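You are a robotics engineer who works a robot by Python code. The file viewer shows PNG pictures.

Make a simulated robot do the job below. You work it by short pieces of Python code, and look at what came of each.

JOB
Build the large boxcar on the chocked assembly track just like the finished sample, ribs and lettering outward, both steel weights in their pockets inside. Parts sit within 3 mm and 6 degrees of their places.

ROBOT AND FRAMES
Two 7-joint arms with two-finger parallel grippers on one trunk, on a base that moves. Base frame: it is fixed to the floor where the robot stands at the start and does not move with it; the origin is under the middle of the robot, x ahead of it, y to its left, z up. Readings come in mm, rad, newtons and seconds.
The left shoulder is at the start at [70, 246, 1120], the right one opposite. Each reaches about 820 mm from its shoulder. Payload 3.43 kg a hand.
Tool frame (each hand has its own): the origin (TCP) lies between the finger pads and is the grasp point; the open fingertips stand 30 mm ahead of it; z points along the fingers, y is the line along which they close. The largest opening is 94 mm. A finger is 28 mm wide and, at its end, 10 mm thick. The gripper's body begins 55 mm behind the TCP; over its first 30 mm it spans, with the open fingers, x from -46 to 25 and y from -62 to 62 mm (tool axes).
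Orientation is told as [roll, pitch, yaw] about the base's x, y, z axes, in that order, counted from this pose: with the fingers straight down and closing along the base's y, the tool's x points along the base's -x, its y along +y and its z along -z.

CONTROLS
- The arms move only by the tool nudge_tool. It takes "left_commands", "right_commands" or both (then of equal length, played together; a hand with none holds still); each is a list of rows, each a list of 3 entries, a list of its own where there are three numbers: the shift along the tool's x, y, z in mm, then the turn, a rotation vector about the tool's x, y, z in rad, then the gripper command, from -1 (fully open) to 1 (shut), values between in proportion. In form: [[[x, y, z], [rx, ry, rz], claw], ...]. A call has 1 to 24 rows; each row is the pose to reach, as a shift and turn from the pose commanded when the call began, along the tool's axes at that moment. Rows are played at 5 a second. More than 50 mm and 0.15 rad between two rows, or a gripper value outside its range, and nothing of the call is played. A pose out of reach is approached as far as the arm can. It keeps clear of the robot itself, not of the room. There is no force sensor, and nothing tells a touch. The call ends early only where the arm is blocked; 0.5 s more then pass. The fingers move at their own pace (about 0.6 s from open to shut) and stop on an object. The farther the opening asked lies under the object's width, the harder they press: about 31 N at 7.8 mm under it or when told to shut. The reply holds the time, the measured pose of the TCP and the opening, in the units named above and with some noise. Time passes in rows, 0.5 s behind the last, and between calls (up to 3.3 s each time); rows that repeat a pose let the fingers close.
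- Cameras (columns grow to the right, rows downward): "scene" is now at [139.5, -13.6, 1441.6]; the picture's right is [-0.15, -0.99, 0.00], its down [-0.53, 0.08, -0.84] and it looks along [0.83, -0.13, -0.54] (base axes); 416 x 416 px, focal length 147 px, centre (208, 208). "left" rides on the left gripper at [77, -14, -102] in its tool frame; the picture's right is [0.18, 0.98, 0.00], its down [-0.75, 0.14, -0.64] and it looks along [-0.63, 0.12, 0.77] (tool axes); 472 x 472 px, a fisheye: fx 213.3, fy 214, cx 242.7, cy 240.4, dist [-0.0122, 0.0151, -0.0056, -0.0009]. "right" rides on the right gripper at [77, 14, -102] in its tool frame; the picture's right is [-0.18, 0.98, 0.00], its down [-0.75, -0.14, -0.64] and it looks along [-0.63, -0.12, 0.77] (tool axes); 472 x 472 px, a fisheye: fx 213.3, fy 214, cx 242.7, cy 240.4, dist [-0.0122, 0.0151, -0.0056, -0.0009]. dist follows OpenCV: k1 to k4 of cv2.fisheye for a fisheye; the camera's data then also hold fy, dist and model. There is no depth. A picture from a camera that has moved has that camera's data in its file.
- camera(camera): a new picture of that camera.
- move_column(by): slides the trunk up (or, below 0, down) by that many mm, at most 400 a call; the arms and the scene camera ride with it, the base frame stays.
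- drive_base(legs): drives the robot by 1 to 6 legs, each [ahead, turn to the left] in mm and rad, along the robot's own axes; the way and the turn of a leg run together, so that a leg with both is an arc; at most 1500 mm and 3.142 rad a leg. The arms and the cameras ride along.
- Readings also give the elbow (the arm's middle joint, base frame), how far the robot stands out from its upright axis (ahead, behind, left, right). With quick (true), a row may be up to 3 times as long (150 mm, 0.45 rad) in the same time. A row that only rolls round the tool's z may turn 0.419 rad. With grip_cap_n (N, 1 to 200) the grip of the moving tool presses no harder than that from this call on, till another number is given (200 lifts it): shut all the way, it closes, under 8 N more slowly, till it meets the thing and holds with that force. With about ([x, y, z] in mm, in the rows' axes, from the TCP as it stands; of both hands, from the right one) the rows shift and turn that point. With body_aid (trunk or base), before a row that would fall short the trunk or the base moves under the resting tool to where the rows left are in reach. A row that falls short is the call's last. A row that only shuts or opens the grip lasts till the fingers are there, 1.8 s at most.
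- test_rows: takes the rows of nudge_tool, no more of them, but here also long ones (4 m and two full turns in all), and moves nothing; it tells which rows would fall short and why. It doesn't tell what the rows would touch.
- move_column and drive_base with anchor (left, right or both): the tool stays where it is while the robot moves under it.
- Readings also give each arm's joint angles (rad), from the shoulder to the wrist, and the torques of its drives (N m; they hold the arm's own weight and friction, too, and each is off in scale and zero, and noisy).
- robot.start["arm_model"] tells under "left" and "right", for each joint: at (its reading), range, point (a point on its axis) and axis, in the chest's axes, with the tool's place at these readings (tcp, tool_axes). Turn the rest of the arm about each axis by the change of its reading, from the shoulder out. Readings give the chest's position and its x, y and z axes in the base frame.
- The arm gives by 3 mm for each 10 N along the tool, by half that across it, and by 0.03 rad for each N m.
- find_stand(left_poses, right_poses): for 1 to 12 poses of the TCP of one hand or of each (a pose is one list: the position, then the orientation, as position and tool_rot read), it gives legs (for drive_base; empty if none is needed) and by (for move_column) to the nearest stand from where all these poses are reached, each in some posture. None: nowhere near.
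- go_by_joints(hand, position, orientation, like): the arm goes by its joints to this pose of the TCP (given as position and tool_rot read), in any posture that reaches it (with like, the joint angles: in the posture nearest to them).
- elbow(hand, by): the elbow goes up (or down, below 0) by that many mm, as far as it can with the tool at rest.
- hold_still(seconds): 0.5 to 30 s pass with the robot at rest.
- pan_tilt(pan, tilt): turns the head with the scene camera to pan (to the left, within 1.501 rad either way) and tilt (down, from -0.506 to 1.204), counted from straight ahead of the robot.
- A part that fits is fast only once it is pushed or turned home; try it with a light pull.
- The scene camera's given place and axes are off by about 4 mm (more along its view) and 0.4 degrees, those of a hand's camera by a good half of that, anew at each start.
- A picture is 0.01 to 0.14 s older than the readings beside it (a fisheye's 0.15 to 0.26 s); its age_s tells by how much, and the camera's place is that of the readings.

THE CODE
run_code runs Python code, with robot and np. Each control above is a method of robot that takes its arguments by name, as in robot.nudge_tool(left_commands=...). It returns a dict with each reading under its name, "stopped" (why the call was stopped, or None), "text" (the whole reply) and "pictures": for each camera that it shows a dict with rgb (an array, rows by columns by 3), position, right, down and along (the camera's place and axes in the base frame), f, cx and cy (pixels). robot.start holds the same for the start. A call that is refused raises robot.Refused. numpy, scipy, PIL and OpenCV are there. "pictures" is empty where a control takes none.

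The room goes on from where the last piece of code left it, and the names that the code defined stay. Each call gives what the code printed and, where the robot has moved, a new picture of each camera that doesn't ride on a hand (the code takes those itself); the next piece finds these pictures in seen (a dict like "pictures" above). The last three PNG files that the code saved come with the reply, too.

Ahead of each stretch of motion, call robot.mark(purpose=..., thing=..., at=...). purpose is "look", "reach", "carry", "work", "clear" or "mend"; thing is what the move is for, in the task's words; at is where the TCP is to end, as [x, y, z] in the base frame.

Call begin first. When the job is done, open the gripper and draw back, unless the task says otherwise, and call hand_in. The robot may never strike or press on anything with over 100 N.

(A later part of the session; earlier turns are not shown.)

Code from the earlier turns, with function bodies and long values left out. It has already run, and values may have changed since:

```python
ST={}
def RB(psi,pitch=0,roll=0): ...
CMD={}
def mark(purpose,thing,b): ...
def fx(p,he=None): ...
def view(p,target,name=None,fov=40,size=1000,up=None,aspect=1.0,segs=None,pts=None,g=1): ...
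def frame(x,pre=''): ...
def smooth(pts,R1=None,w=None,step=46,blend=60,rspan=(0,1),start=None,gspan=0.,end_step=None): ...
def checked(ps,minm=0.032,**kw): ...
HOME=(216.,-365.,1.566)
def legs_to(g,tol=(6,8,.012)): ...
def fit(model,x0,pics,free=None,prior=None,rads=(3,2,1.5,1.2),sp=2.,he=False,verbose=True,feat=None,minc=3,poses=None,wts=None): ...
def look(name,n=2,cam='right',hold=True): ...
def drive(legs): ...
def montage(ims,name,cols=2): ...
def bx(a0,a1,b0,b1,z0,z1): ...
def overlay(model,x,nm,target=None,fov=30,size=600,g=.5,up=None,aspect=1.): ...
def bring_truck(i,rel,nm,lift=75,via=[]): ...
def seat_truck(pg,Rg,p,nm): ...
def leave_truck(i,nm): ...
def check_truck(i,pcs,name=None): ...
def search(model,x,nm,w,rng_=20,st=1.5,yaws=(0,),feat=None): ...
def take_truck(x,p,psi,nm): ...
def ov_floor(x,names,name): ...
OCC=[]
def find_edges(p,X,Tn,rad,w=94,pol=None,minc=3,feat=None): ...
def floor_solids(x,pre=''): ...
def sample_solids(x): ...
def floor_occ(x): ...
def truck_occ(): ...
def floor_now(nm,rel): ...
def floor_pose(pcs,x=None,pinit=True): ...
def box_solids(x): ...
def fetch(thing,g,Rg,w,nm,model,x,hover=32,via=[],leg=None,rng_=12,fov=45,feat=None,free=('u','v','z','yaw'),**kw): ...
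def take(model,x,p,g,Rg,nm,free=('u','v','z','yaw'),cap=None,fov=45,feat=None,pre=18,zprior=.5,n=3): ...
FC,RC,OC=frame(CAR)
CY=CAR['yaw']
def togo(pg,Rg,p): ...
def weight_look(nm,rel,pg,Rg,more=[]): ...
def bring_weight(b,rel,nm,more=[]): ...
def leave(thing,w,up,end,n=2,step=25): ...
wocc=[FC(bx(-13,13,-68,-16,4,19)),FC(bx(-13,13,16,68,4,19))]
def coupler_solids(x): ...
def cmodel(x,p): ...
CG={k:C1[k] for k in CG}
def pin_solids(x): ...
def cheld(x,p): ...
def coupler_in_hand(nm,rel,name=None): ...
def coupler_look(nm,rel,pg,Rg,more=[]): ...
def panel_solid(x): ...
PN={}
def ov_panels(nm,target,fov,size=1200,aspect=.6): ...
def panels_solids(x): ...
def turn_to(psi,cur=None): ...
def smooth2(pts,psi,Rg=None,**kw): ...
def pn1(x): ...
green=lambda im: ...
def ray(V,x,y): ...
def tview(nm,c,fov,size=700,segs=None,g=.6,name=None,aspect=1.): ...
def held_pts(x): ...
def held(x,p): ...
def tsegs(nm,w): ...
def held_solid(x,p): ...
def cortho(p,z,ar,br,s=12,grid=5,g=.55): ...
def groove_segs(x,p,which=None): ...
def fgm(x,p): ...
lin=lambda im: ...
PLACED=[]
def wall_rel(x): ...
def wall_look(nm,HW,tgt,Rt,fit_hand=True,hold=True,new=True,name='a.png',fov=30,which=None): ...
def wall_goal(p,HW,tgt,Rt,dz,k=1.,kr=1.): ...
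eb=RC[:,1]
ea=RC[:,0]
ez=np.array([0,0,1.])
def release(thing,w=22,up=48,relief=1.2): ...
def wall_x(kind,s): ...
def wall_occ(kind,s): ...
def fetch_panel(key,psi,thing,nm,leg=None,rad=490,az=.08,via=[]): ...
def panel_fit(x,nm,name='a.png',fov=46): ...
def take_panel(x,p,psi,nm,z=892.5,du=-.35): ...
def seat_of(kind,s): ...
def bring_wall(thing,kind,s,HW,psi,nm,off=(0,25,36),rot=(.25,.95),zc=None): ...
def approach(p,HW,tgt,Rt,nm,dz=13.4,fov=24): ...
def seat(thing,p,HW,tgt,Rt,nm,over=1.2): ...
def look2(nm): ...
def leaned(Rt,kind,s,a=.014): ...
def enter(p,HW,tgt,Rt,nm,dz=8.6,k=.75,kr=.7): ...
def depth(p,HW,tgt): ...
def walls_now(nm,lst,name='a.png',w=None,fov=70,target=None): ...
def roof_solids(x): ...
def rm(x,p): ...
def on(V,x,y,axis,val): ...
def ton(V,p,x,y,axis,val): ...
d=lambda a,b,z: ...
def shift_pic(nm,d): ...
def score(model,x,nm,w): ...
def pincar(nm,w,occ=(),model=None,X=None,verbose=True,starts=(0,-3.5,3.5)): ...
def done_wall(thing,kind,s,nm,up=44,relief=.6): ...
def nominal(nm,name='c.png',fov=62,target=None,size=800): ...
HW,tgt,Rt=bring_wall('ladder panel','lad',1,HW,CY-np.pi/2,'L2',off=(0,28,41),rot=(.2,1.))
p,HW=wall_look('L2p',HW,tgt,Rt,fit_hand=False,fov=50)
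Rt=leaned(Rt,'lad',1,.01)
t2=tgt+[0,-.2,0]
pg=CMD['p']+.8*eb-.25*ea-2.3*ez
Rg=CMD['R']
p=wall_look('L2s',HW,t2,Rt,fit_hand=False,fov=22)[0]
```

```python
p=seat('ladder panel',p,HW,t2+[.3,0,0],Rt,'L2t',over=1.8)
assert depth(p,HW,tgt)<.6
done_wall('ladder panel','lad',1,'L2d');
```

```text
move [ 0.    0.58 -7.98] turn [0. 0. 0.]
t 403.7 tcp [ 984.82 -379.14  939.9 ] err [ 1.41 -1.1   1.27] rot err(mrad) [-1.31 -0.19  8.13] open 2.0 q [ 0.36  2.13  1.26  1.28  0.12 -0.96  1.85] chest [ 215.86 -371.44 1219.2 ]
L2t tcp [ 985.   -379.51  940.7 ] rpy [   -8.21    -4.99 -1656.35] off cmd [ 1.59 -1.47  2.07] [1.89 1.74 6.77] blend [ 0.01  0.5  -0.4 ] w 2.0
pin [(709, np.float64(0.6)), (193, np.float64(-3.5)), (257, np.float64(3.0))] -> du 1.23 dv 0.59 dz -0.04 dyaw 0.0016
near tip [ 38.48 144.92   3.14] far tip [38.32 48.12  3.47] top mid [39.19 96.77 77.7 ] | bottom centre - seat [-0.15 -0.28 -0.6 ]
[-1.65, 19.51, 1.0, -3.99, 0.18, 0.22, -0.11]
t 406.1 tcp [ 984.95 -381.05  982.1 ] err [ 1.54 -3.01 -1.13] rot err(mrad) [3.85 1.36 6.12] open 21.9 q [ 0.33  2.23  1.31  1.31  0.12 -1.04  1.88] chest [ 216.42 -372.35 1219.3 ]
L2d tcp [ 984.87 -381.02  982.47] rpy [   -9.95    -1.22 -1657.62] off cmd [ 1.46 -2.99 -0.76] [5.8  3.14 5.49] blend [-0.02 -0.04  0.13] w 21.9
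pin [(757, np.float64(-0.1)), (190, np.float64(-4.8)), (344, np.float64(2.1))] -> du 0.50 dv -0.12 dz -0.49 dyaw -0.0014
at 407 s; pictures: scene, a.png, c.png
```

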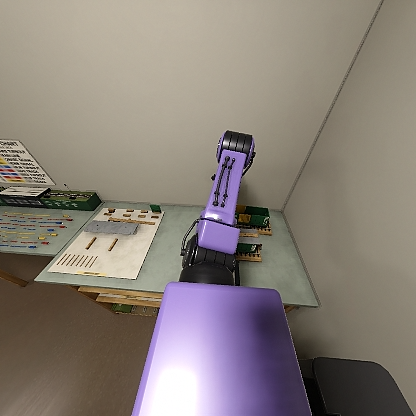

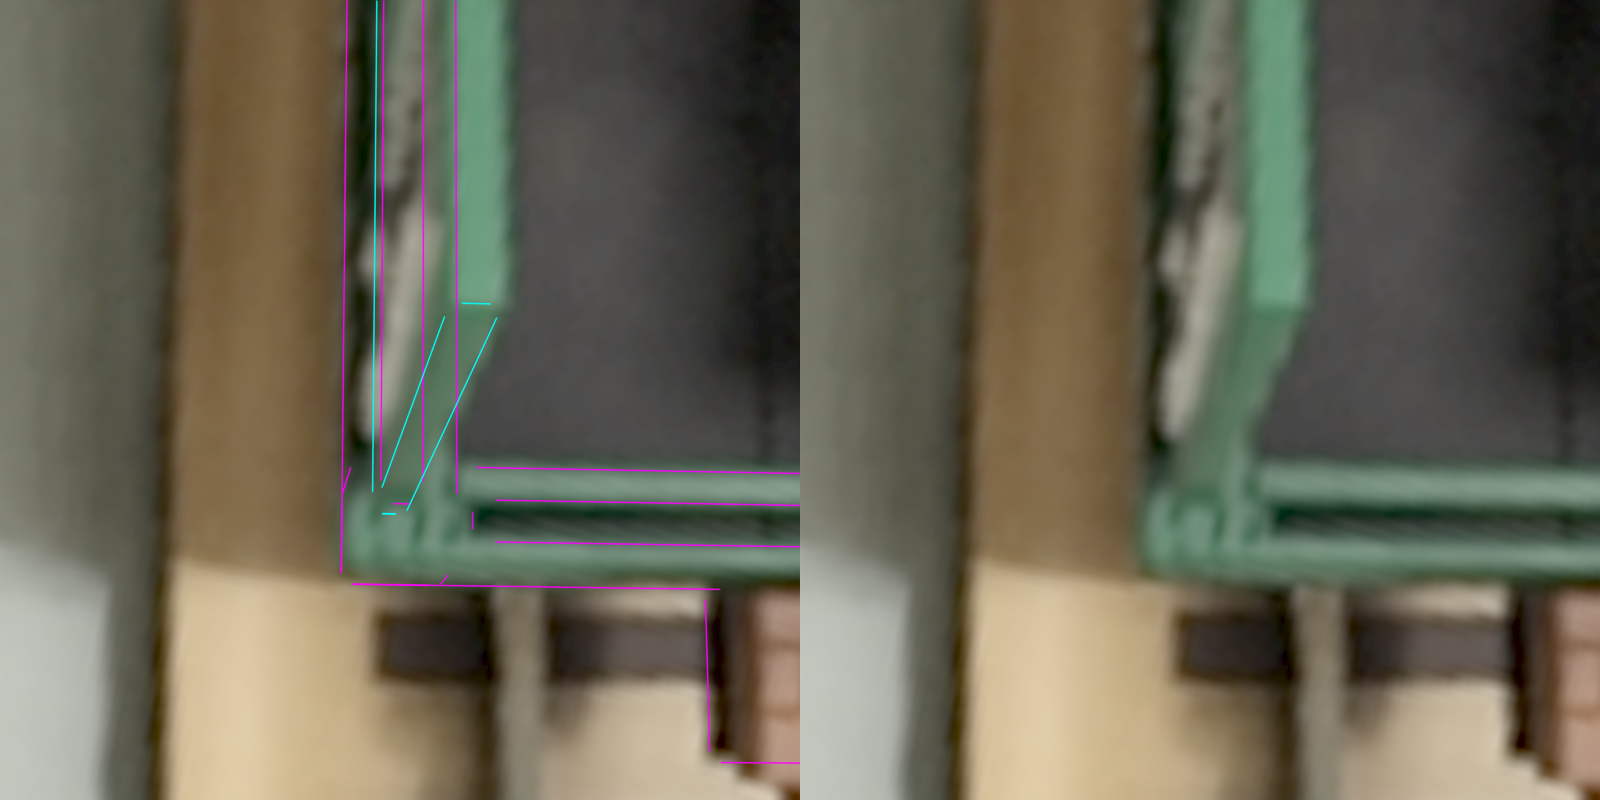

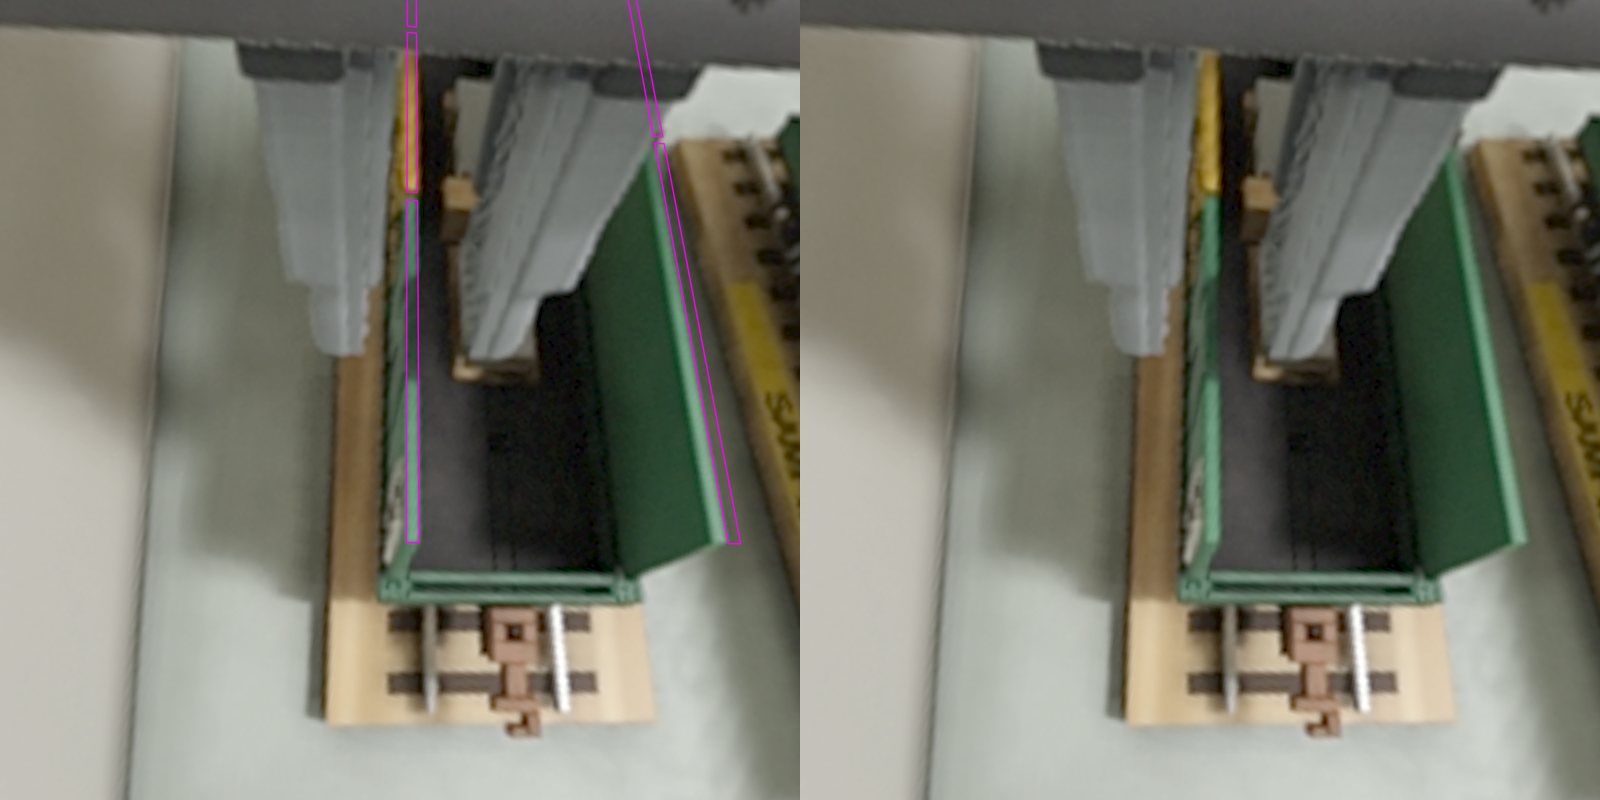

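```python
def car_goal(p,abz,R=None):
    "commanded pose that brings the TCP to this place in the car frame"
    pg=CMD['p']+(FC(abz)-p['pt']); Rg=CMD['R'] if R is None else R@p['Rt'].T@CMD['R']; return pg,Rg
p=fx('L2d'); print(RC.T@(p['pt']-OC))
pg,Rg=car_goal(p,[-16.3,86,96],RB(CY-np.pi/2)); mark('work','lettered panel',pg)
checked(smooth([pg+RC@[17,0,32],pg+RC@[13,0,0],pg],Rg,step=22,end_step=4,blend=12,rspan=(0,.6)))
p=look('N2n'); p=pincar('N2n',p['w'],wocc+PLACED,model=fgm); print(RC.T@(p['pt']-OC),ST['right_joint torques']); nominal('N2n',fov=70)
```

```text
[ 40.31  95.93 131.29]
t 408.4 tcp [ 926.41 -385.84  946.  ] err [ 0.28 -3.07 -1.94] rot err(mrad) [2.68 2.39 1.98] open 21.9 q [ 0.31  2.3   1.28  1.6   0.05 -0.78  1.79] chest [ 216.52 -372.34 1219.3 ]
N2n tcp [ 926.81 -385.56  947.27] rpy [   -0.16    -3.18 -1665.79] off cmd [ 0.68 -2.8  -0.67] [2.61 3.56 3.19] blend [-0.52 -0.19 -0.67] w 21.9
pin [(696, np.float64(-0.3)), (696, np.float64(-0.3)), (195, np.float64(1.6))] -> du 0.38 dv -0.32 dz -0.63 dyaw 0.0004
[-16.83  86.27  96.24] [-2.56, 20.25, 0.59, -3.56, 0.1, -0.05, 0.0]
at 409 s; pictures: scene, c.png
```

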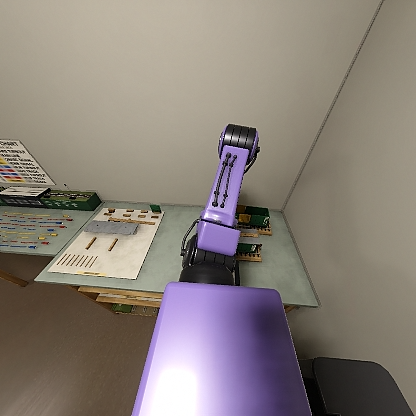

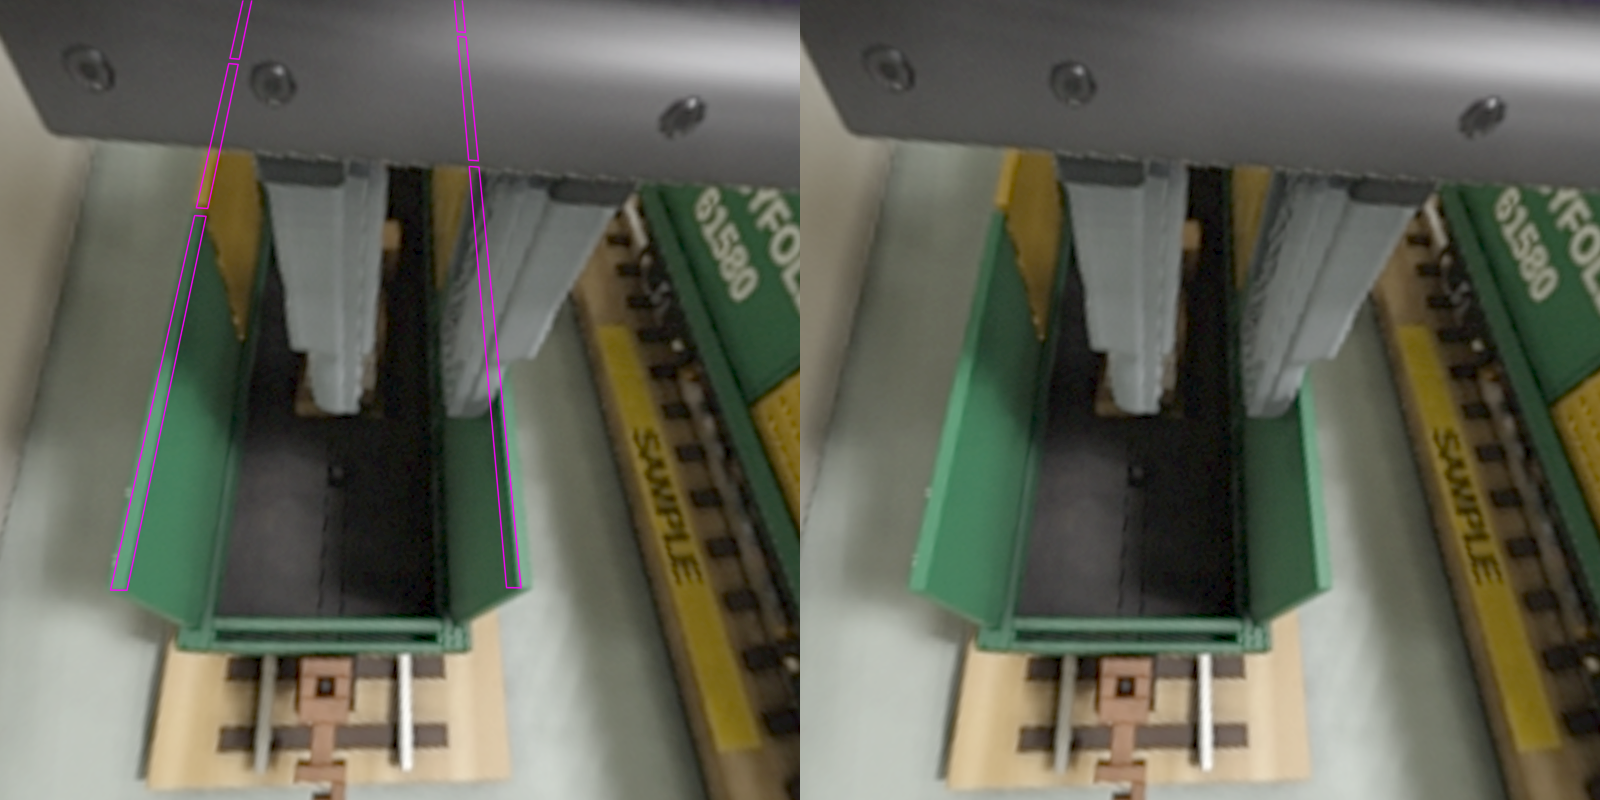

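```python
p0=CMD['p'].copy(); e_=p0+RC@[8,14,38]; mark('clear','lettered panel',e_)
checked(smooth([p0+RC@[5,0,4],e_],step=16,blend=4))
p=look('N2o'); p=pincar('N2o',p['w'],wocc+PLACED,model=fgm); nominal('N2o',fov=62)
PN['endb'].update(u=997.,v=86.5)
x,p=fetch_panel('endb',np.pi/2,'end wall','E2a')
x=panel_fit(x,'E2a',fov=40)
```

```text
t 410.1 tcp [ 937.11 -371.49  985.8 ] err [ 1.74 -1.94 -0.14] rot err(mrad) [0.69 2.58 1.98] open 21.9 q [ 0.26  2.37  1.35  1.58  0.07 -0.89  1.86] chest [ 216.42 -372.35 1219.3 ]
N2o tcp [ 937.21 -372.01  986.77] rpy [   -1.6     -2.71 -1664.86] off cmd [ 1.84 -2.45  0.83] [3.21 4.95 4.12] blend [-0.1   0.51 -0.17] w 21.9
pin [(741, np.float64(0.2)), (753, np.float64(0.3)), (178, np.float64(1.7))] -> du 0.14 dv 0.26 dz 0.34 dyaw 0.0010
leg [370.0, -0.025] radius 527 az 0.07
base [221.633, -5.041, 1.542] planned [221.438, -2.396, 1.545] legs [[370.0, -0.025]] tcp [942.35 -27.11 985.  ]
t 418.1 tcp [994.84  84.92 934.5 ] err [-0.66 -1.58 -1.5 ] rot err(mrad) [4.1  9.96 3.22] open 21.9 q [ 1.04  2.09  1.4   1.29 -0.73 -1.26 -0.63] chest [ 221.7  -10.1 1220.4]
E2a tcp [994.71  84.01 935.1 ] rpy [   8.     -4.09 1560.68] off cmd [-0.79 -2.49 -0.9 ] [4.18 7.95 1.9 ] blend [ 0.14  0.91 -0.  ] w 21.9
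search [410.5  -3.    4.    0. ]
u=993.65(0.19) v=90.69(0.89) yaw=-0.0137(0.0037) ry=-0.0268(0.0034)
  n [122] med|r| [0.32]
at 419 s; pictures: scene, c.png, a.png
```

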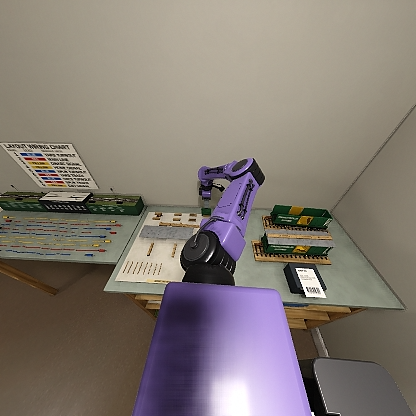

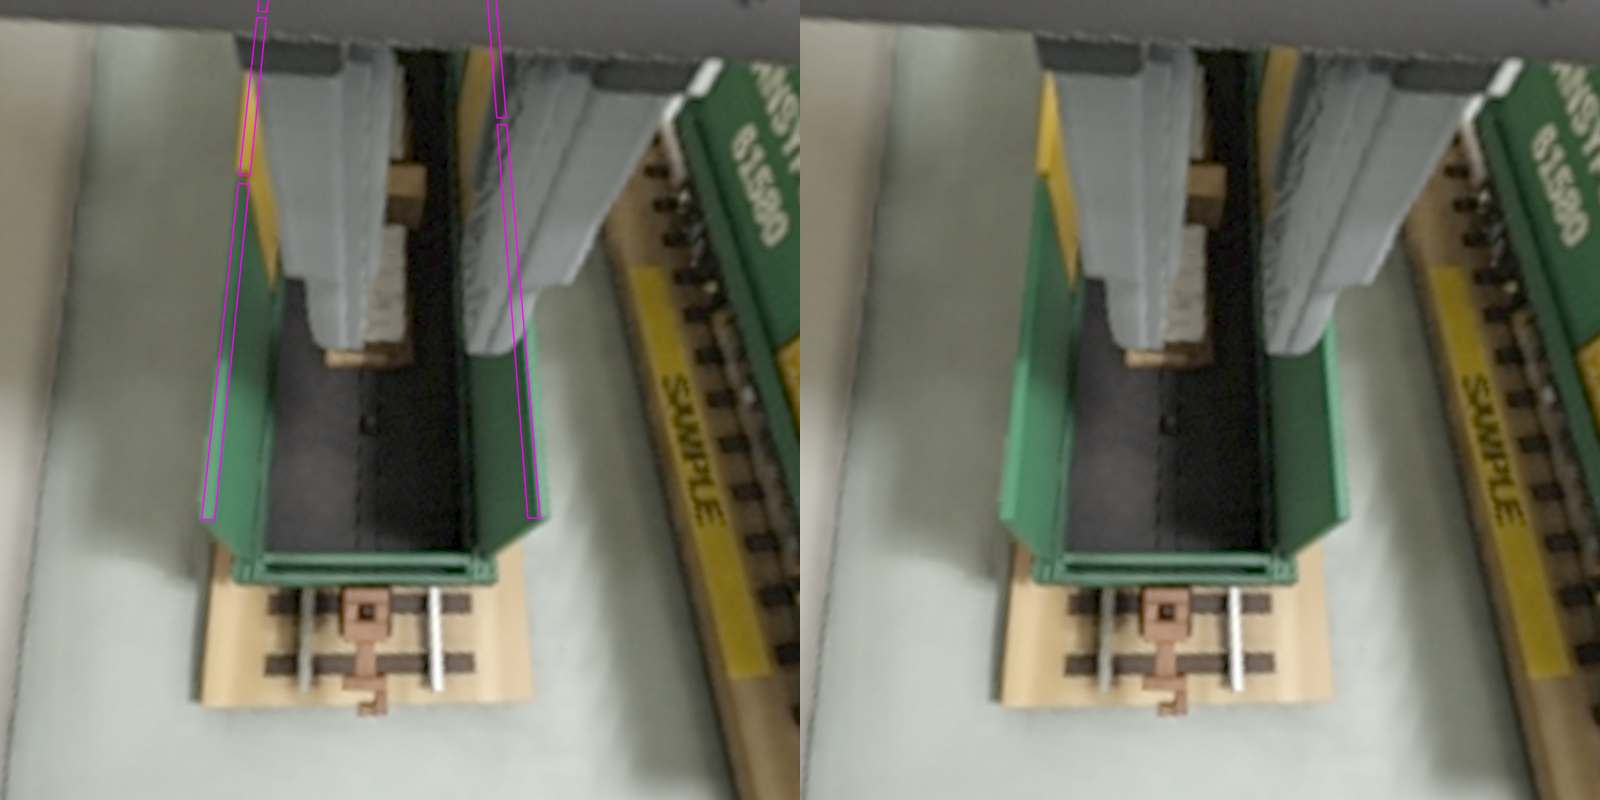

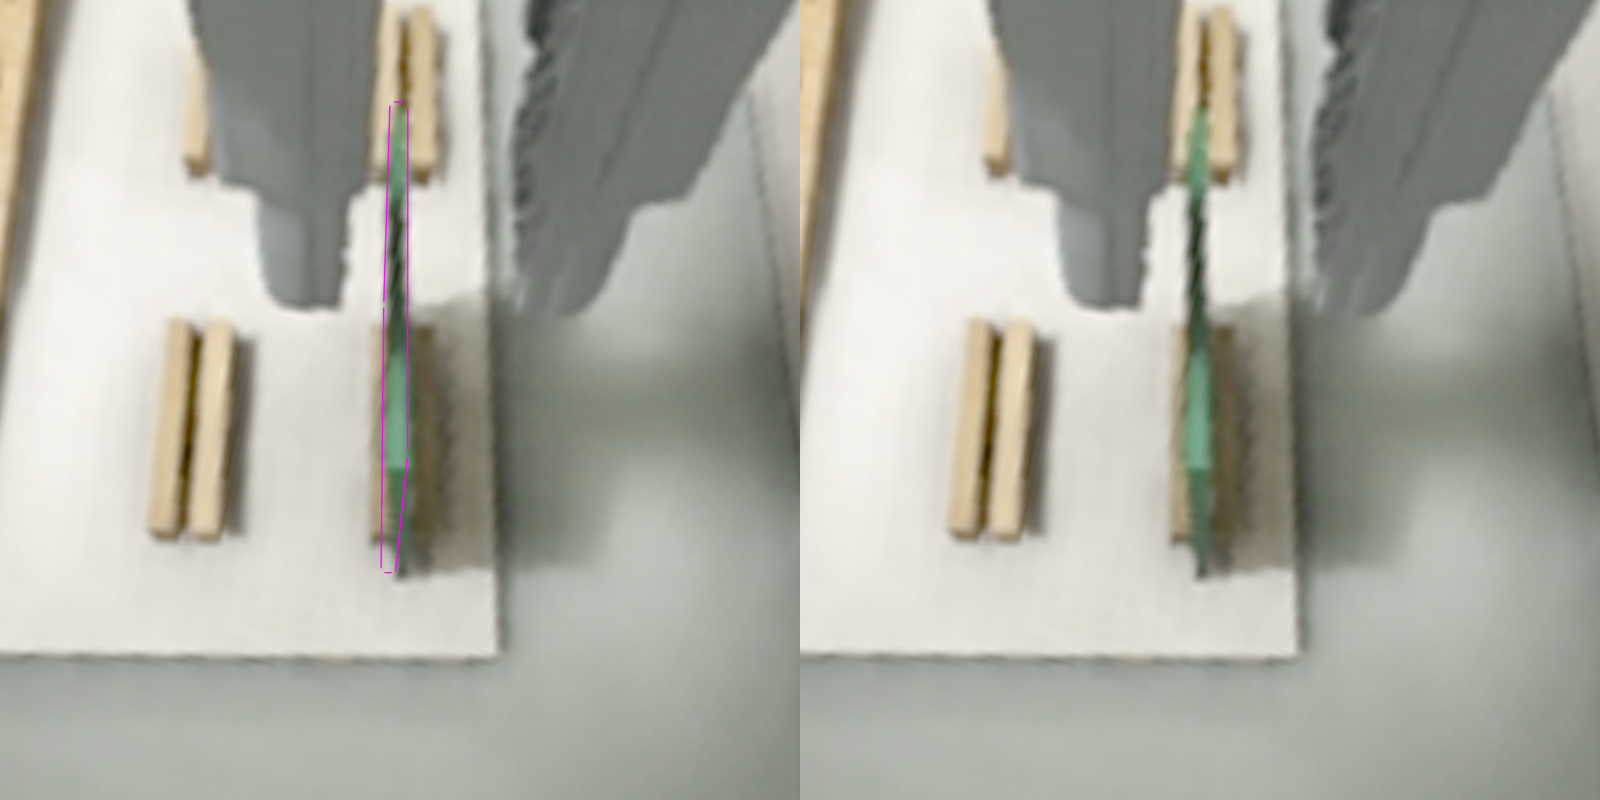

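```python
c=[x['u'],x['v'],850]+p['Rt'][:,0]*10; V0=view(p,c,None,40,800,up=-p['Rt'][:,0])
B=on(V0,402,578,2,806.8); print(B,on(V0,398,468,2,881.2),on(V0,398,108,2,881.2))
x.update(u=B[0]+.1,v=B[1]+x['hb'],yaw=-.008)
HW,p=take_panel(x,p,np.pi/2,'E2g',du=-.4)
assert 1<p['w']<5
HW.update(y0=-.6,hrx=.003,hyaw=.003)
HW,tgt,Rt=bring_wall('end wall','end',1,HW,CY,'E2',off=(0,36,41),rot=(.3,1.))
```

```text
[996.1   57.98 806.8 ] [991.3   57.18 881.2 ] [991.92 121.1  881.2 ]
t 420.6 tcp [995.45  87.87 892.8 ] err [-0.35 -1.71  0.3 ] rot err(mrad) [ 8.   -0.05  3.2 ] open 1.9 q [ 1.09  2.02  1.27  1.24 -0.74 -1.14 -0.69] chest [ 221.64  -10.32 1220.4 ]
E2g tcp [995.94  87.82 893.76] rpy [  -2.42   -3.84 1567.64] off cmd [ 0.14 -1.76  1.26] [ 3.82 -2.44  4.84] blend [-0.49  0.05 -0.36] w 1.9
z0 86.96437293052418
{'x0': np.float64(30.172336062817664), 'y0': 0.0, 'z0': np.float64(86.96437293052418), 'hrx': 0.0, 'hry': 0.003835725641577294, 'hyaw': 0.0, 'ha': 1.5, 'h': 74.4, 'hb': 31.599999999999998, 'vis': 36.599999999999994}
carry pose [957.93  47.97 983.65] -0.11490213791794468
t 424.0 tcp [958.46  44.91 984.  ] err [ 0.53 -3.06  0.35] rot err(mrad) [ 4.85 -1.56  1.9 ] open 1.9 q [ 0.6   2.32  1.51  1.54 -0.45 -1.05  0.83] chest [ 221.54  -10.34 1220.4 ]
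E2c tcp [958.13  45.68 984.48] rpy [   1.11   -1.01 -112.49] off cmd [ 0.2  -2.28  0.83] [ 0.99 -1.13  2.41] blend [ 0.33 -0.78  0.12] w 1.9
x0=31.27(0.23) y0=-0.6220(0.1155) hrx=0.0079(0.0027) hyaw=0.0013(0.0052)
  n [162] med|r| [0.29]
at 424 s; pictures: scene, a.png, b.png
```

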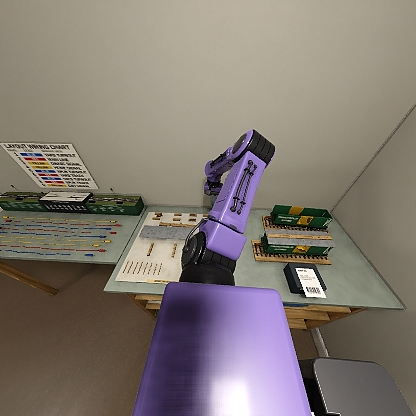

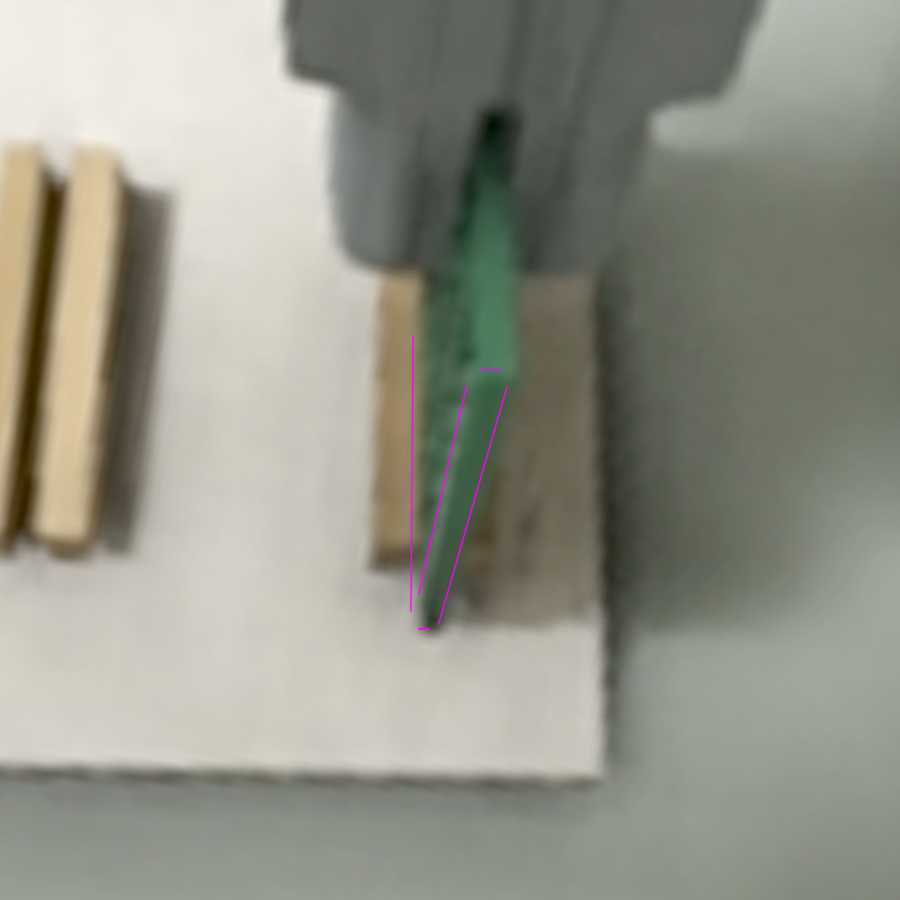

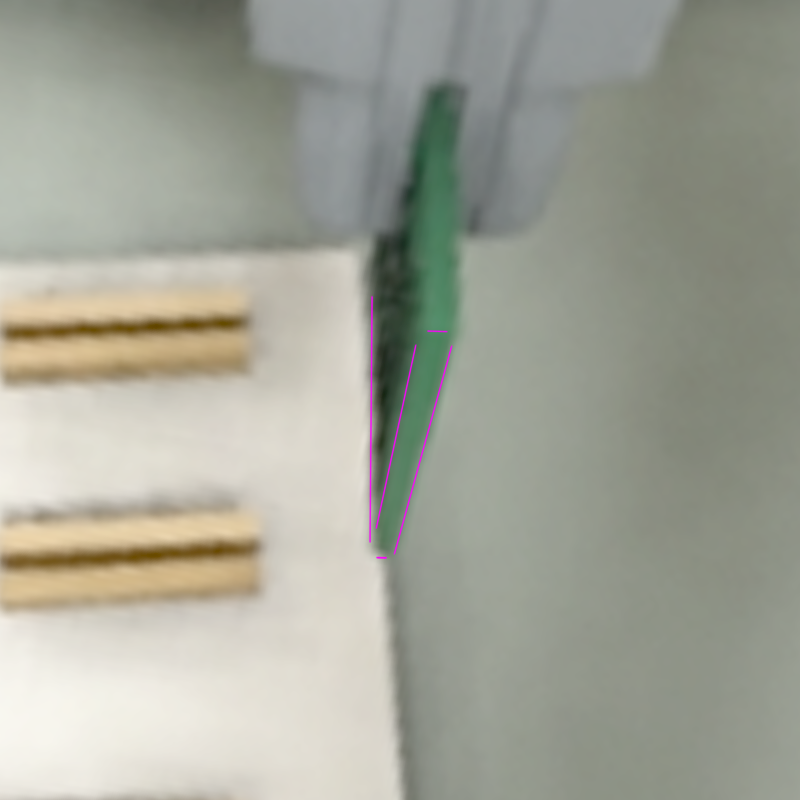

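```python
drive(legs_to(np.array(HOME)))
p,HW=wall_look('E2p',HW,tgt,Rt,fit_hand=False,fov=56)
```

```text
base [214.194, -358.936, 1.559] planned [215.684, -364.991, 1.566] legs [[-354.712, 0.024]] tcp [ 950.42 -293.87  983.9 ]
E2p tcp [ 950.19 -295.68  984.88] rpy [  2.47   0.17 -95.28] off cmd [ 0.03 -3.2   0.9 ] [ 4.69 -0.09  3.42] blend [0.22 0.08 0.22] w 1.9
pin [(1136, np.float64(2.9)), (594, np.float64(-3.8)), (1136, np.float64(2.9))] -> du 1.37 dv 2.90 dz 0.96 dyaw 0.0028
near tip [-33.26 174.43  45.29] far tip [ 29.94 173.91  45.04] top mid [ -1.36 174.57 119.56] | bottom centre - seat [-1.66 26.87 41.26]
at 427 s; pictures: scene, a.png
```

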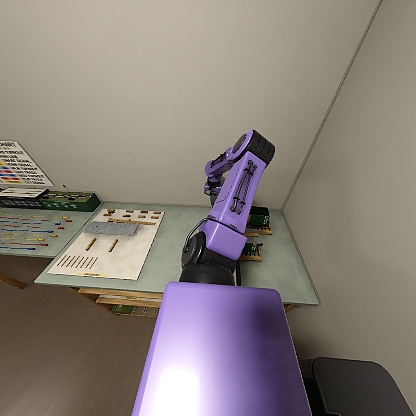

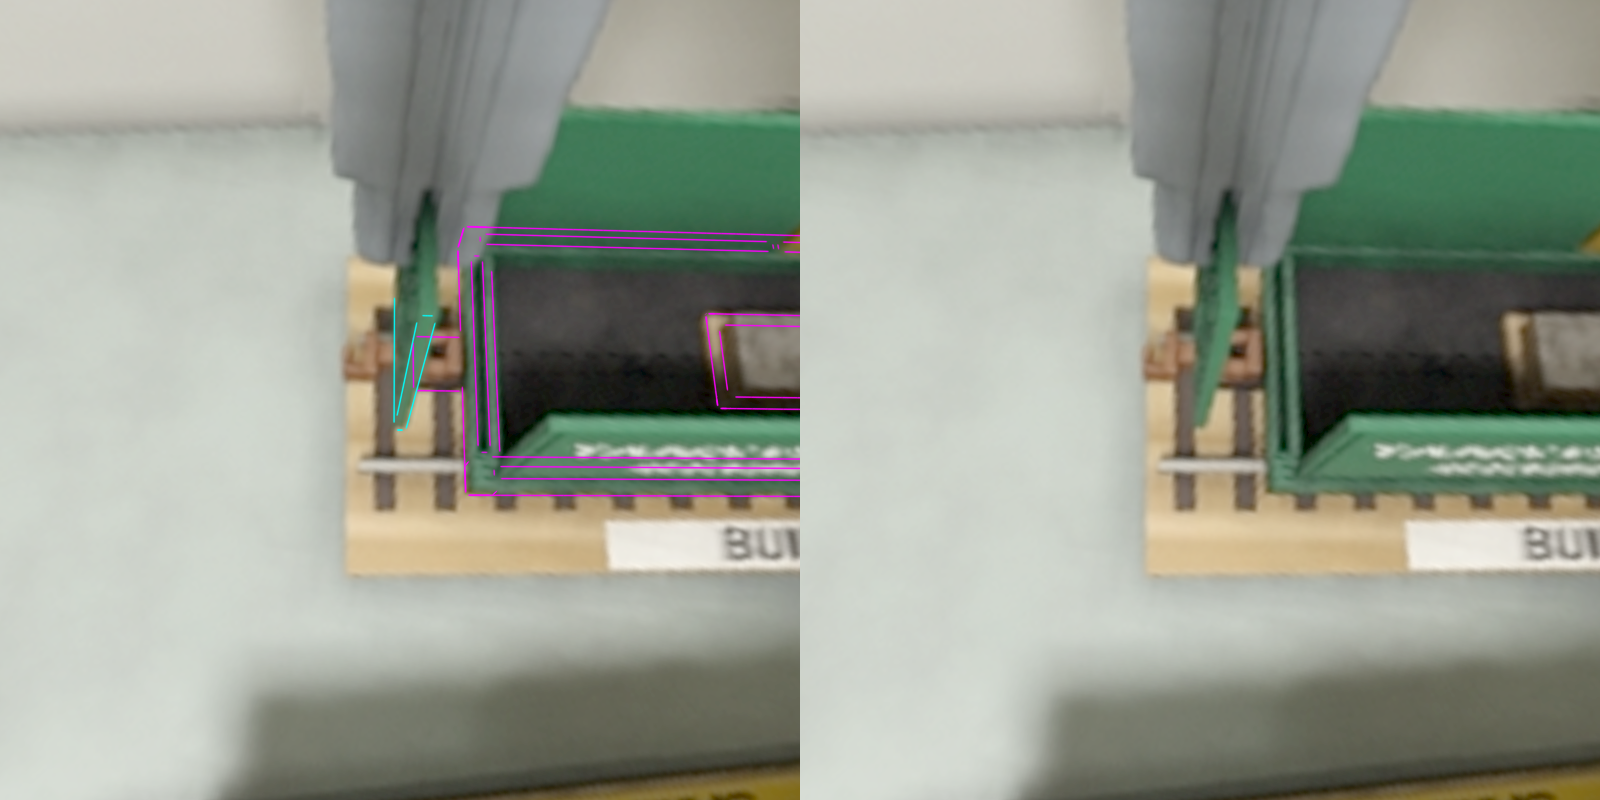

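```python
Rt=leaned(Rt,'end',1,.01); t2=tgt.copy()
p=approach(p,HW,t2+[0,-.2,0],Rt,'E2q')
```

```text
move [  1.31 -26.68 -27.87] turn [-4.58 -3.99  8.16]
t 428.5 tcp [ 949.03 -323.85  956.4 ] err [-0.   -4.69  0.29] rot err(mrad) [ 4.6  -2.22  4.56] open 1.9 q [ 0.66  2.3   1.4   1.52 -0.48 -0.98  0.74] chest [ 213.8  -361.95 1220.4 ]
E2q tcp [ 949.43 -322.91  957.39] rpy [ -3.03  -5.74 -85.36] off cmd [ 0.39 -3.75  1.28] [ 3.59 -1.87  5.2 ] blend [-0.25 -0.61 -0.39] w 1.9
pin [(716, np.float64(1.1)), (545, np.float64(-1.9)), (715, np.float64(1.3))] -> du 2.01 dv 1.14 dz 1.49 dyaw 0.0038
near tip [-31.74 148.18  17.09] far tip [ 31.46 148.22  17.21] top mid [ -0.28 149.01  91.55] | bottom centre - seat [-0.14  1.1  13.25]
at 429 s; pictures: scene, a.png
```

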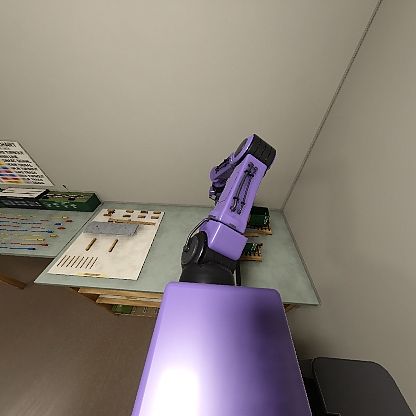

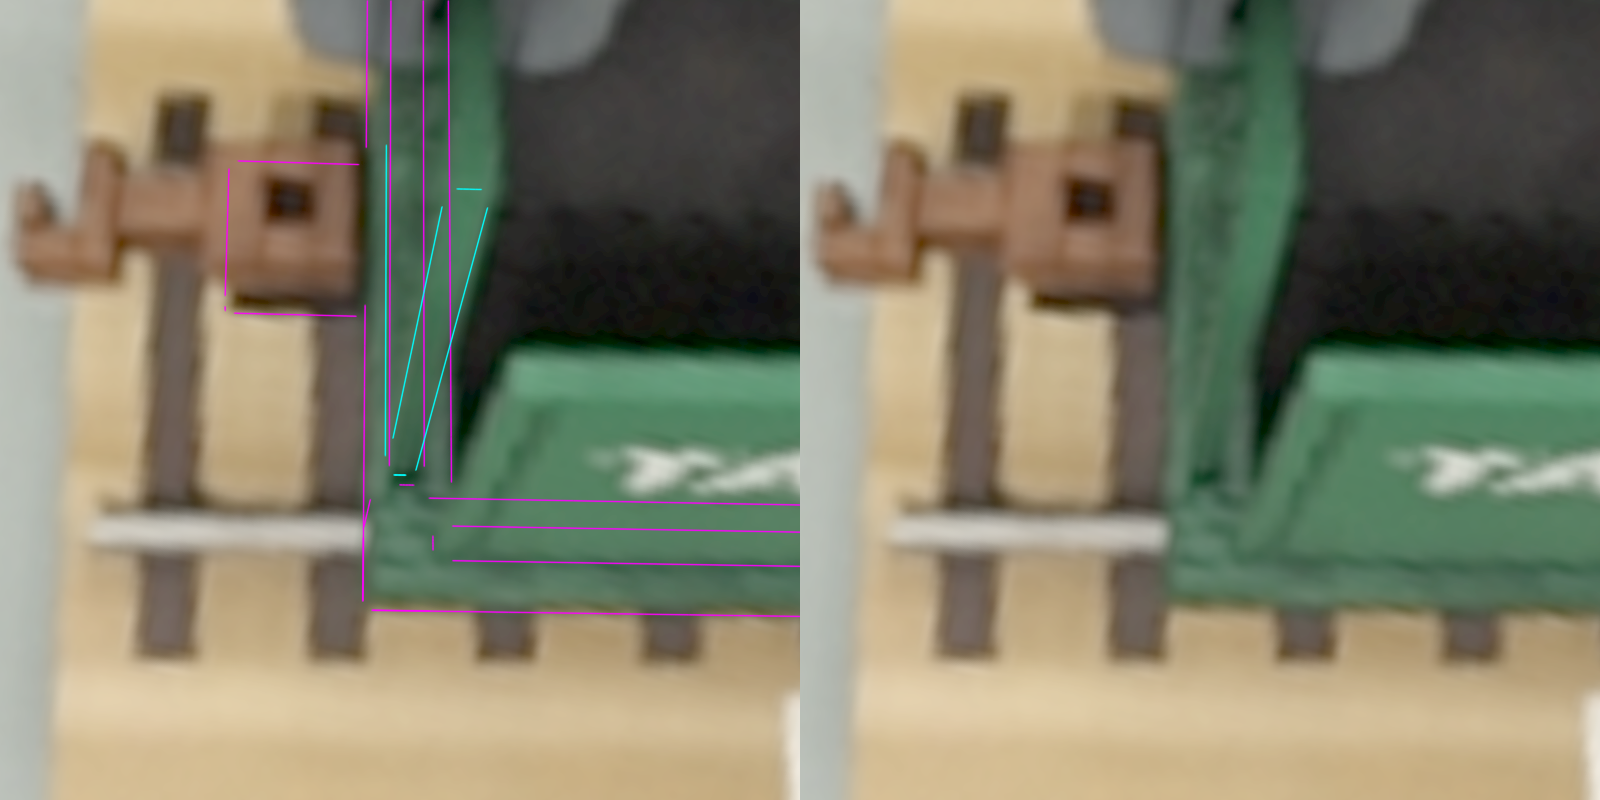

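```python
p=enter(p,HW,t2+[0,.15,0],Rt,'E2r',dz=8.4,k=.8,kr=0)
```

```text
[-2.6, 17.68, 3.54, -3.06, 0.06, -0.07, 0.03]
move [ 0.11 -0.6  -4.85] turn [0. 0. 0.]
t 429.9 tcp [ 949.99 -324.09  952.4 ] err [ 0.9  -4.32  1.14] rot err(mrad) [ 4.59 -2.22  3.56] open 1.9 q [ 0.66  2.29  1.39  1.52 -0.48 -0.97  0.74] chest [ 213.88 -361.83 1220.4 ]
E2r tcp [ 949.62 -323.78  951.98] rpy [ -4.11  -6.65 -87.51] off cmd [ 0.53 -4.01  0.73] [ 2.44 -2.68  3.04] blend [ 0.17 -0.34  0.62] w 1.9
pin [(678, np.float64(1.0)), (554, np.float64(-0.3)), (771, np.float64(1.3))] -> du 1.78 dv 1.34 dz 1.46 dyaw 0.0037
near tip [-31.17 147.11  11.69] far tip [ 32.03 147.03  11.87] top mid [  0.23 147.97  86.17] | bottom centre - seat [ 0.43 -0.38  7.88]
[-2.76, 17.22, 3.72, -2.73, 0.14, -0.02, 0.02]
at 430 s; pictures: scene, a.png
```

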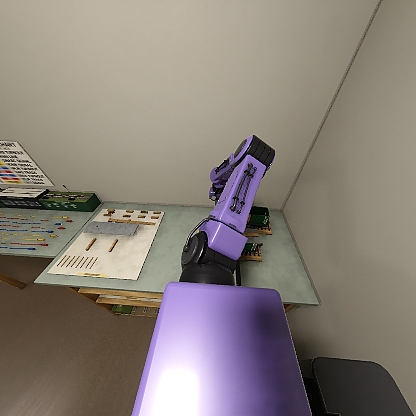

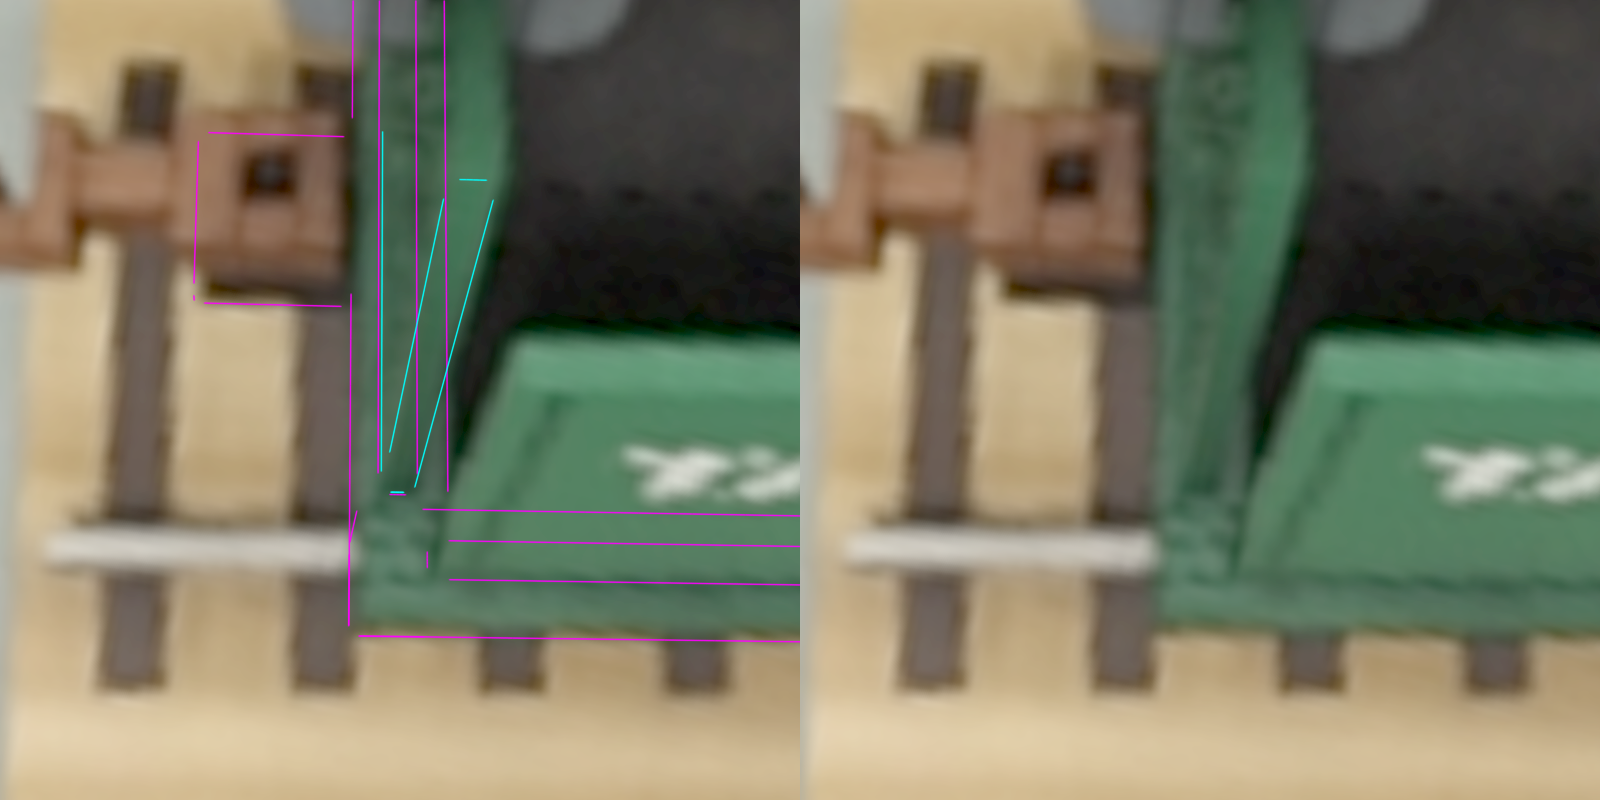

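```python
d0=depth(p,HW,tgt); pg=CMD['p']-.3*ea+.35*eb-3.5*ez; Rg=CMD['R']
checked([(pg+2.2*ez,Rg,1.),(pg,Rg,1.)])
p=wall_look('E2s',HW,t2,Rt,fit_hand=False,fov=22)[0]; print(ST['right_joint torques'])
if d0-depth(p,HW,tgt)>2.4:
    p=seat('end wall',p,HW,t2+[0,.3,0],Rt,'E2t',over=2.)
```

```text
t 431.3 tcp [ 948.64 -324.53  949.  ] err [-0.18 -5.13  1.24] rot err(mrad) [1.78 0.04 2.54] open 1.9 q [ 0.66  2.28  1.39  1.52 -0.48 -0.96  0.74] chest [ 213.7  -361.96 1220.4 ]
E2s tcp [ 948.46 -324.51  948.78] rpy [ -5.1   -6.24 -87.  ] off cmd [-0.37 -5.12  1.02] [ 1.48 -2.19  3.54] blend [ 0.02 -0.24  0.42] w 1.9
pin [(608, np.float64(0.1)), (608, np.float64(-0.0)), (425, np.float64(2.8))] -> du 0.80 dv 0.11 dz 0.76 dyaw 0.0048
near tip [-31.26 147.52   9.19] far tip [ 31.94 147.4    9.35] top mid [  0.16 148.43  83.66] | bottom centre - seat [0.34 0.16 5.37]
[-2.31, 17.45, 3.83, -2.73, 0.23, -0.02, 0.0]
move [-0.2   0.08 -7.37] turn [0. 0. 0.]
t 432.7 tcp [ 948.16 -323.49  942.3 ] err [-0.47 -4.21  1.91] rot err(mrad) [ 3.6  -2.13  3.55] open 1.9 q [ 0.67  2.27  1.37  1.51 -0.49 -0.95  0.74] chest [ 213.61 -361.98 1220.4 ]
E2t tcp [ 948.06 -322.98  942.71] rpy [ -6.31  -5.71 -86.15] off cmd [-0.57 -3.69  2.33] [ 0.33 -1.55  4.39] blend [ 0.06 -0.31  0.19] w 1.9
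pin [(619, np.float64(1.5)), (498, np.float64(-0.7)), (622, np.float64(1.7))] -> du 0.89 dv 1.67 dz 0.87 dyaw 0.0077
near tip [-31.36 147.41   3.05] far tip [ 31.83 147.16   3.17] top mid [  0.1  148.34  77.5 ] | bottom centre - seat [ 0.23 -0.31 -0.79]
[-2.38, 14.86, 3.65, -2.52, 0.27, 0.04, 0.02]
at 433 s; pictures: scene, a.png
```

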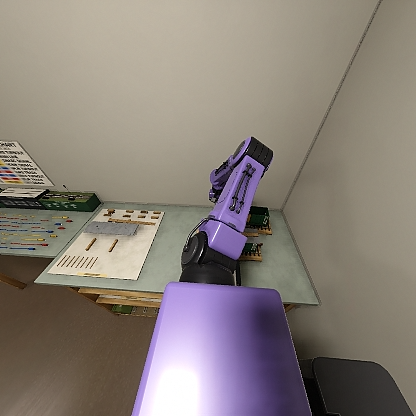

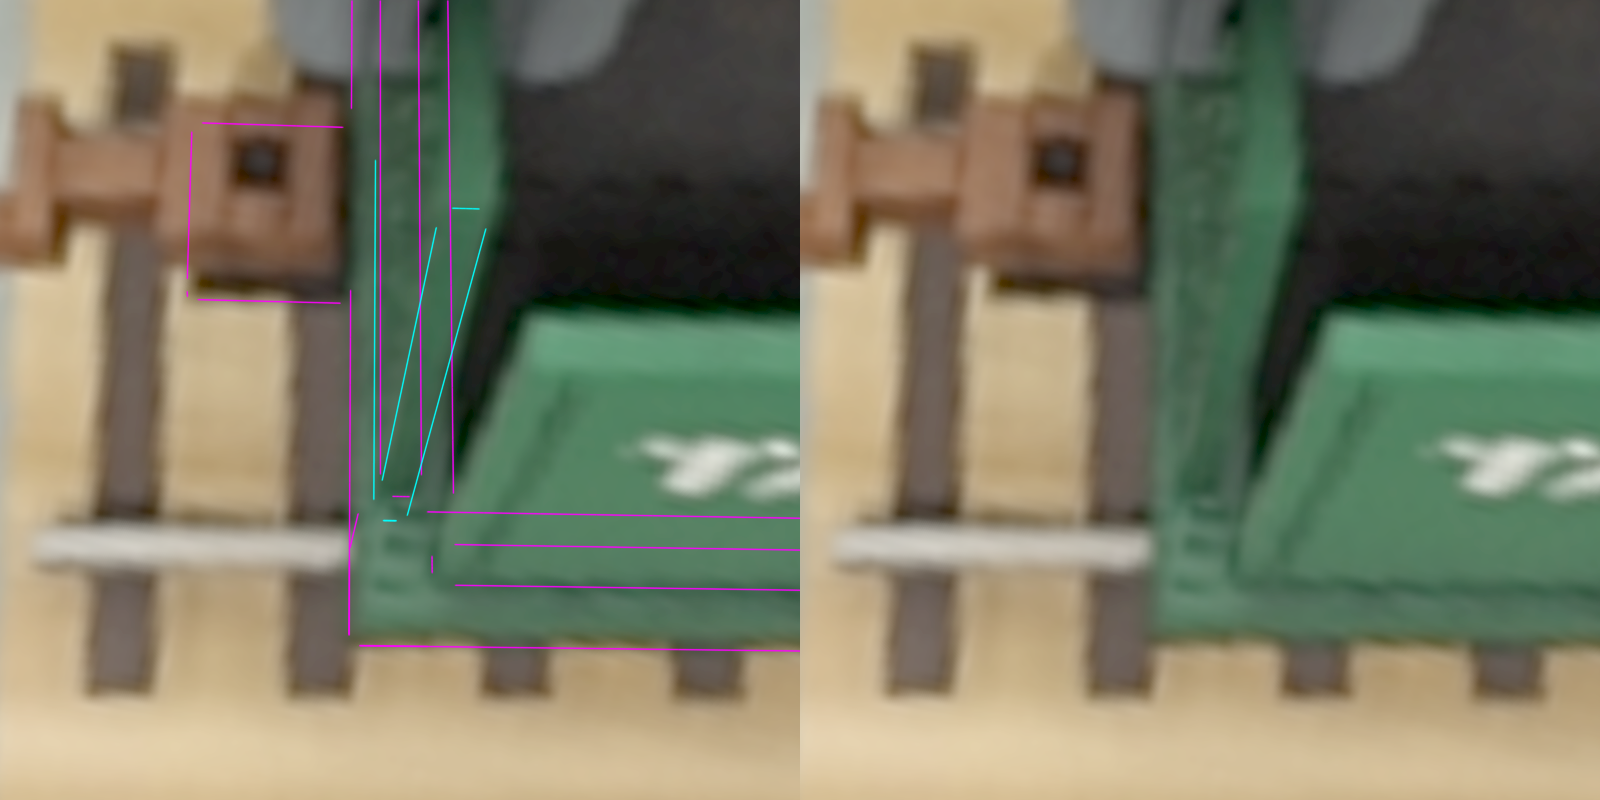

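```python
done_wall('end wall','end',1,'E2d',relief=1.,up=46)
q=fx('N2a'); V=view(q,[978,405,810],None,30,800,up=[0,-1,0])
h0=on(V,402,428,2,816); k0=on(V,380,312,2,816); print('hole',h0,'knuckle bar',k0)
dd=k0-h0; XC=dict(CG,u=h0[0],v=h0[1],z=806.8,yaw=float(np.arctan2(-dd[0],dd[1])))
print(XC['yaw'])
OCC[:]=[frame(dict(PN['letb'],u=999.4,v=413.8,ry=-.03))[0](bx(-3,3,-62,62,0,75))]
XC=fit(cmodel,XC,[('N2a',22)],free=['u','v','yaw'],rads=(2,1.5,1.2),sp=1.); OCC.clear()
for nm_,pt in {'front rack inner cleat':[(497,312),(530,312),(502,602),(535,602)],'outer':[(552,315),(585,315),(557,602),(592,602)]}.items(): print(nm_,[on(V,*a,2,814.8)[:2] for a in pt])
montage([overlay(cmodel,XC,'N2a',target=[978,408,810],fov=22,size=650,up=[0,-1,0],g=.6),overlay(cmodel,XC,'N2c',target=[978,408,810],fov=20,size=650,up=[0,-1,0],g=.6),overlay(cmodel,XC,'N1a',target=[978,408,810],fov=20,size=650,up=[0,1,0],g=.4)],'a.png',cols=3)
```

```text
t 435.1 tcp [ 946.88 -321.99  988.7 ] err [-1.75 -2.7   1.31] rot err(mrad) [ 1.52 -2.95  2.54] open 21.7 q [ 0.62  2.36  1.46  1.55 -0.45 -1.05  0.76] chest [ 213.59 -361.88 1220.4 ]
E2d tcp [ 947.52 -322.34  989.14] rpy [ -4.52  -6.74 -88.9 ] off cmd [-1.11 -3.05  1.75] [ 2.02 -2.73  1.64] blend [-0.44  0.38  0.36] w 21.7
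pin [(802, np.float64(1.6)), (571, np.float64(-0.4)), (796, np.float64(1.7))] -> du -0.76 dv 1.60 dz 0.17 dyaw 0.0080
hole [978.49 412.01 816.  ] knuckle bar [982.06 392.25 816.  ]
-2.9624348665399087
u=978.70(0.27) v=412.12(0.23) yaw=-3.0096(0.0185)
  n [54] med|r| [0.23]
front rack inner cleat [array([962.55, 390.54]), array([957.01, 390.21]), array([962.92, 439.1 ]), array([957.77, 438.94])]
outer [array([953.31, 390.53]), array([947.71, 390.2 ]), array([954.32, 438.83]), array([948.8 , 438.66])]
at 436 s; pictures: scene, c.png, a.png
```

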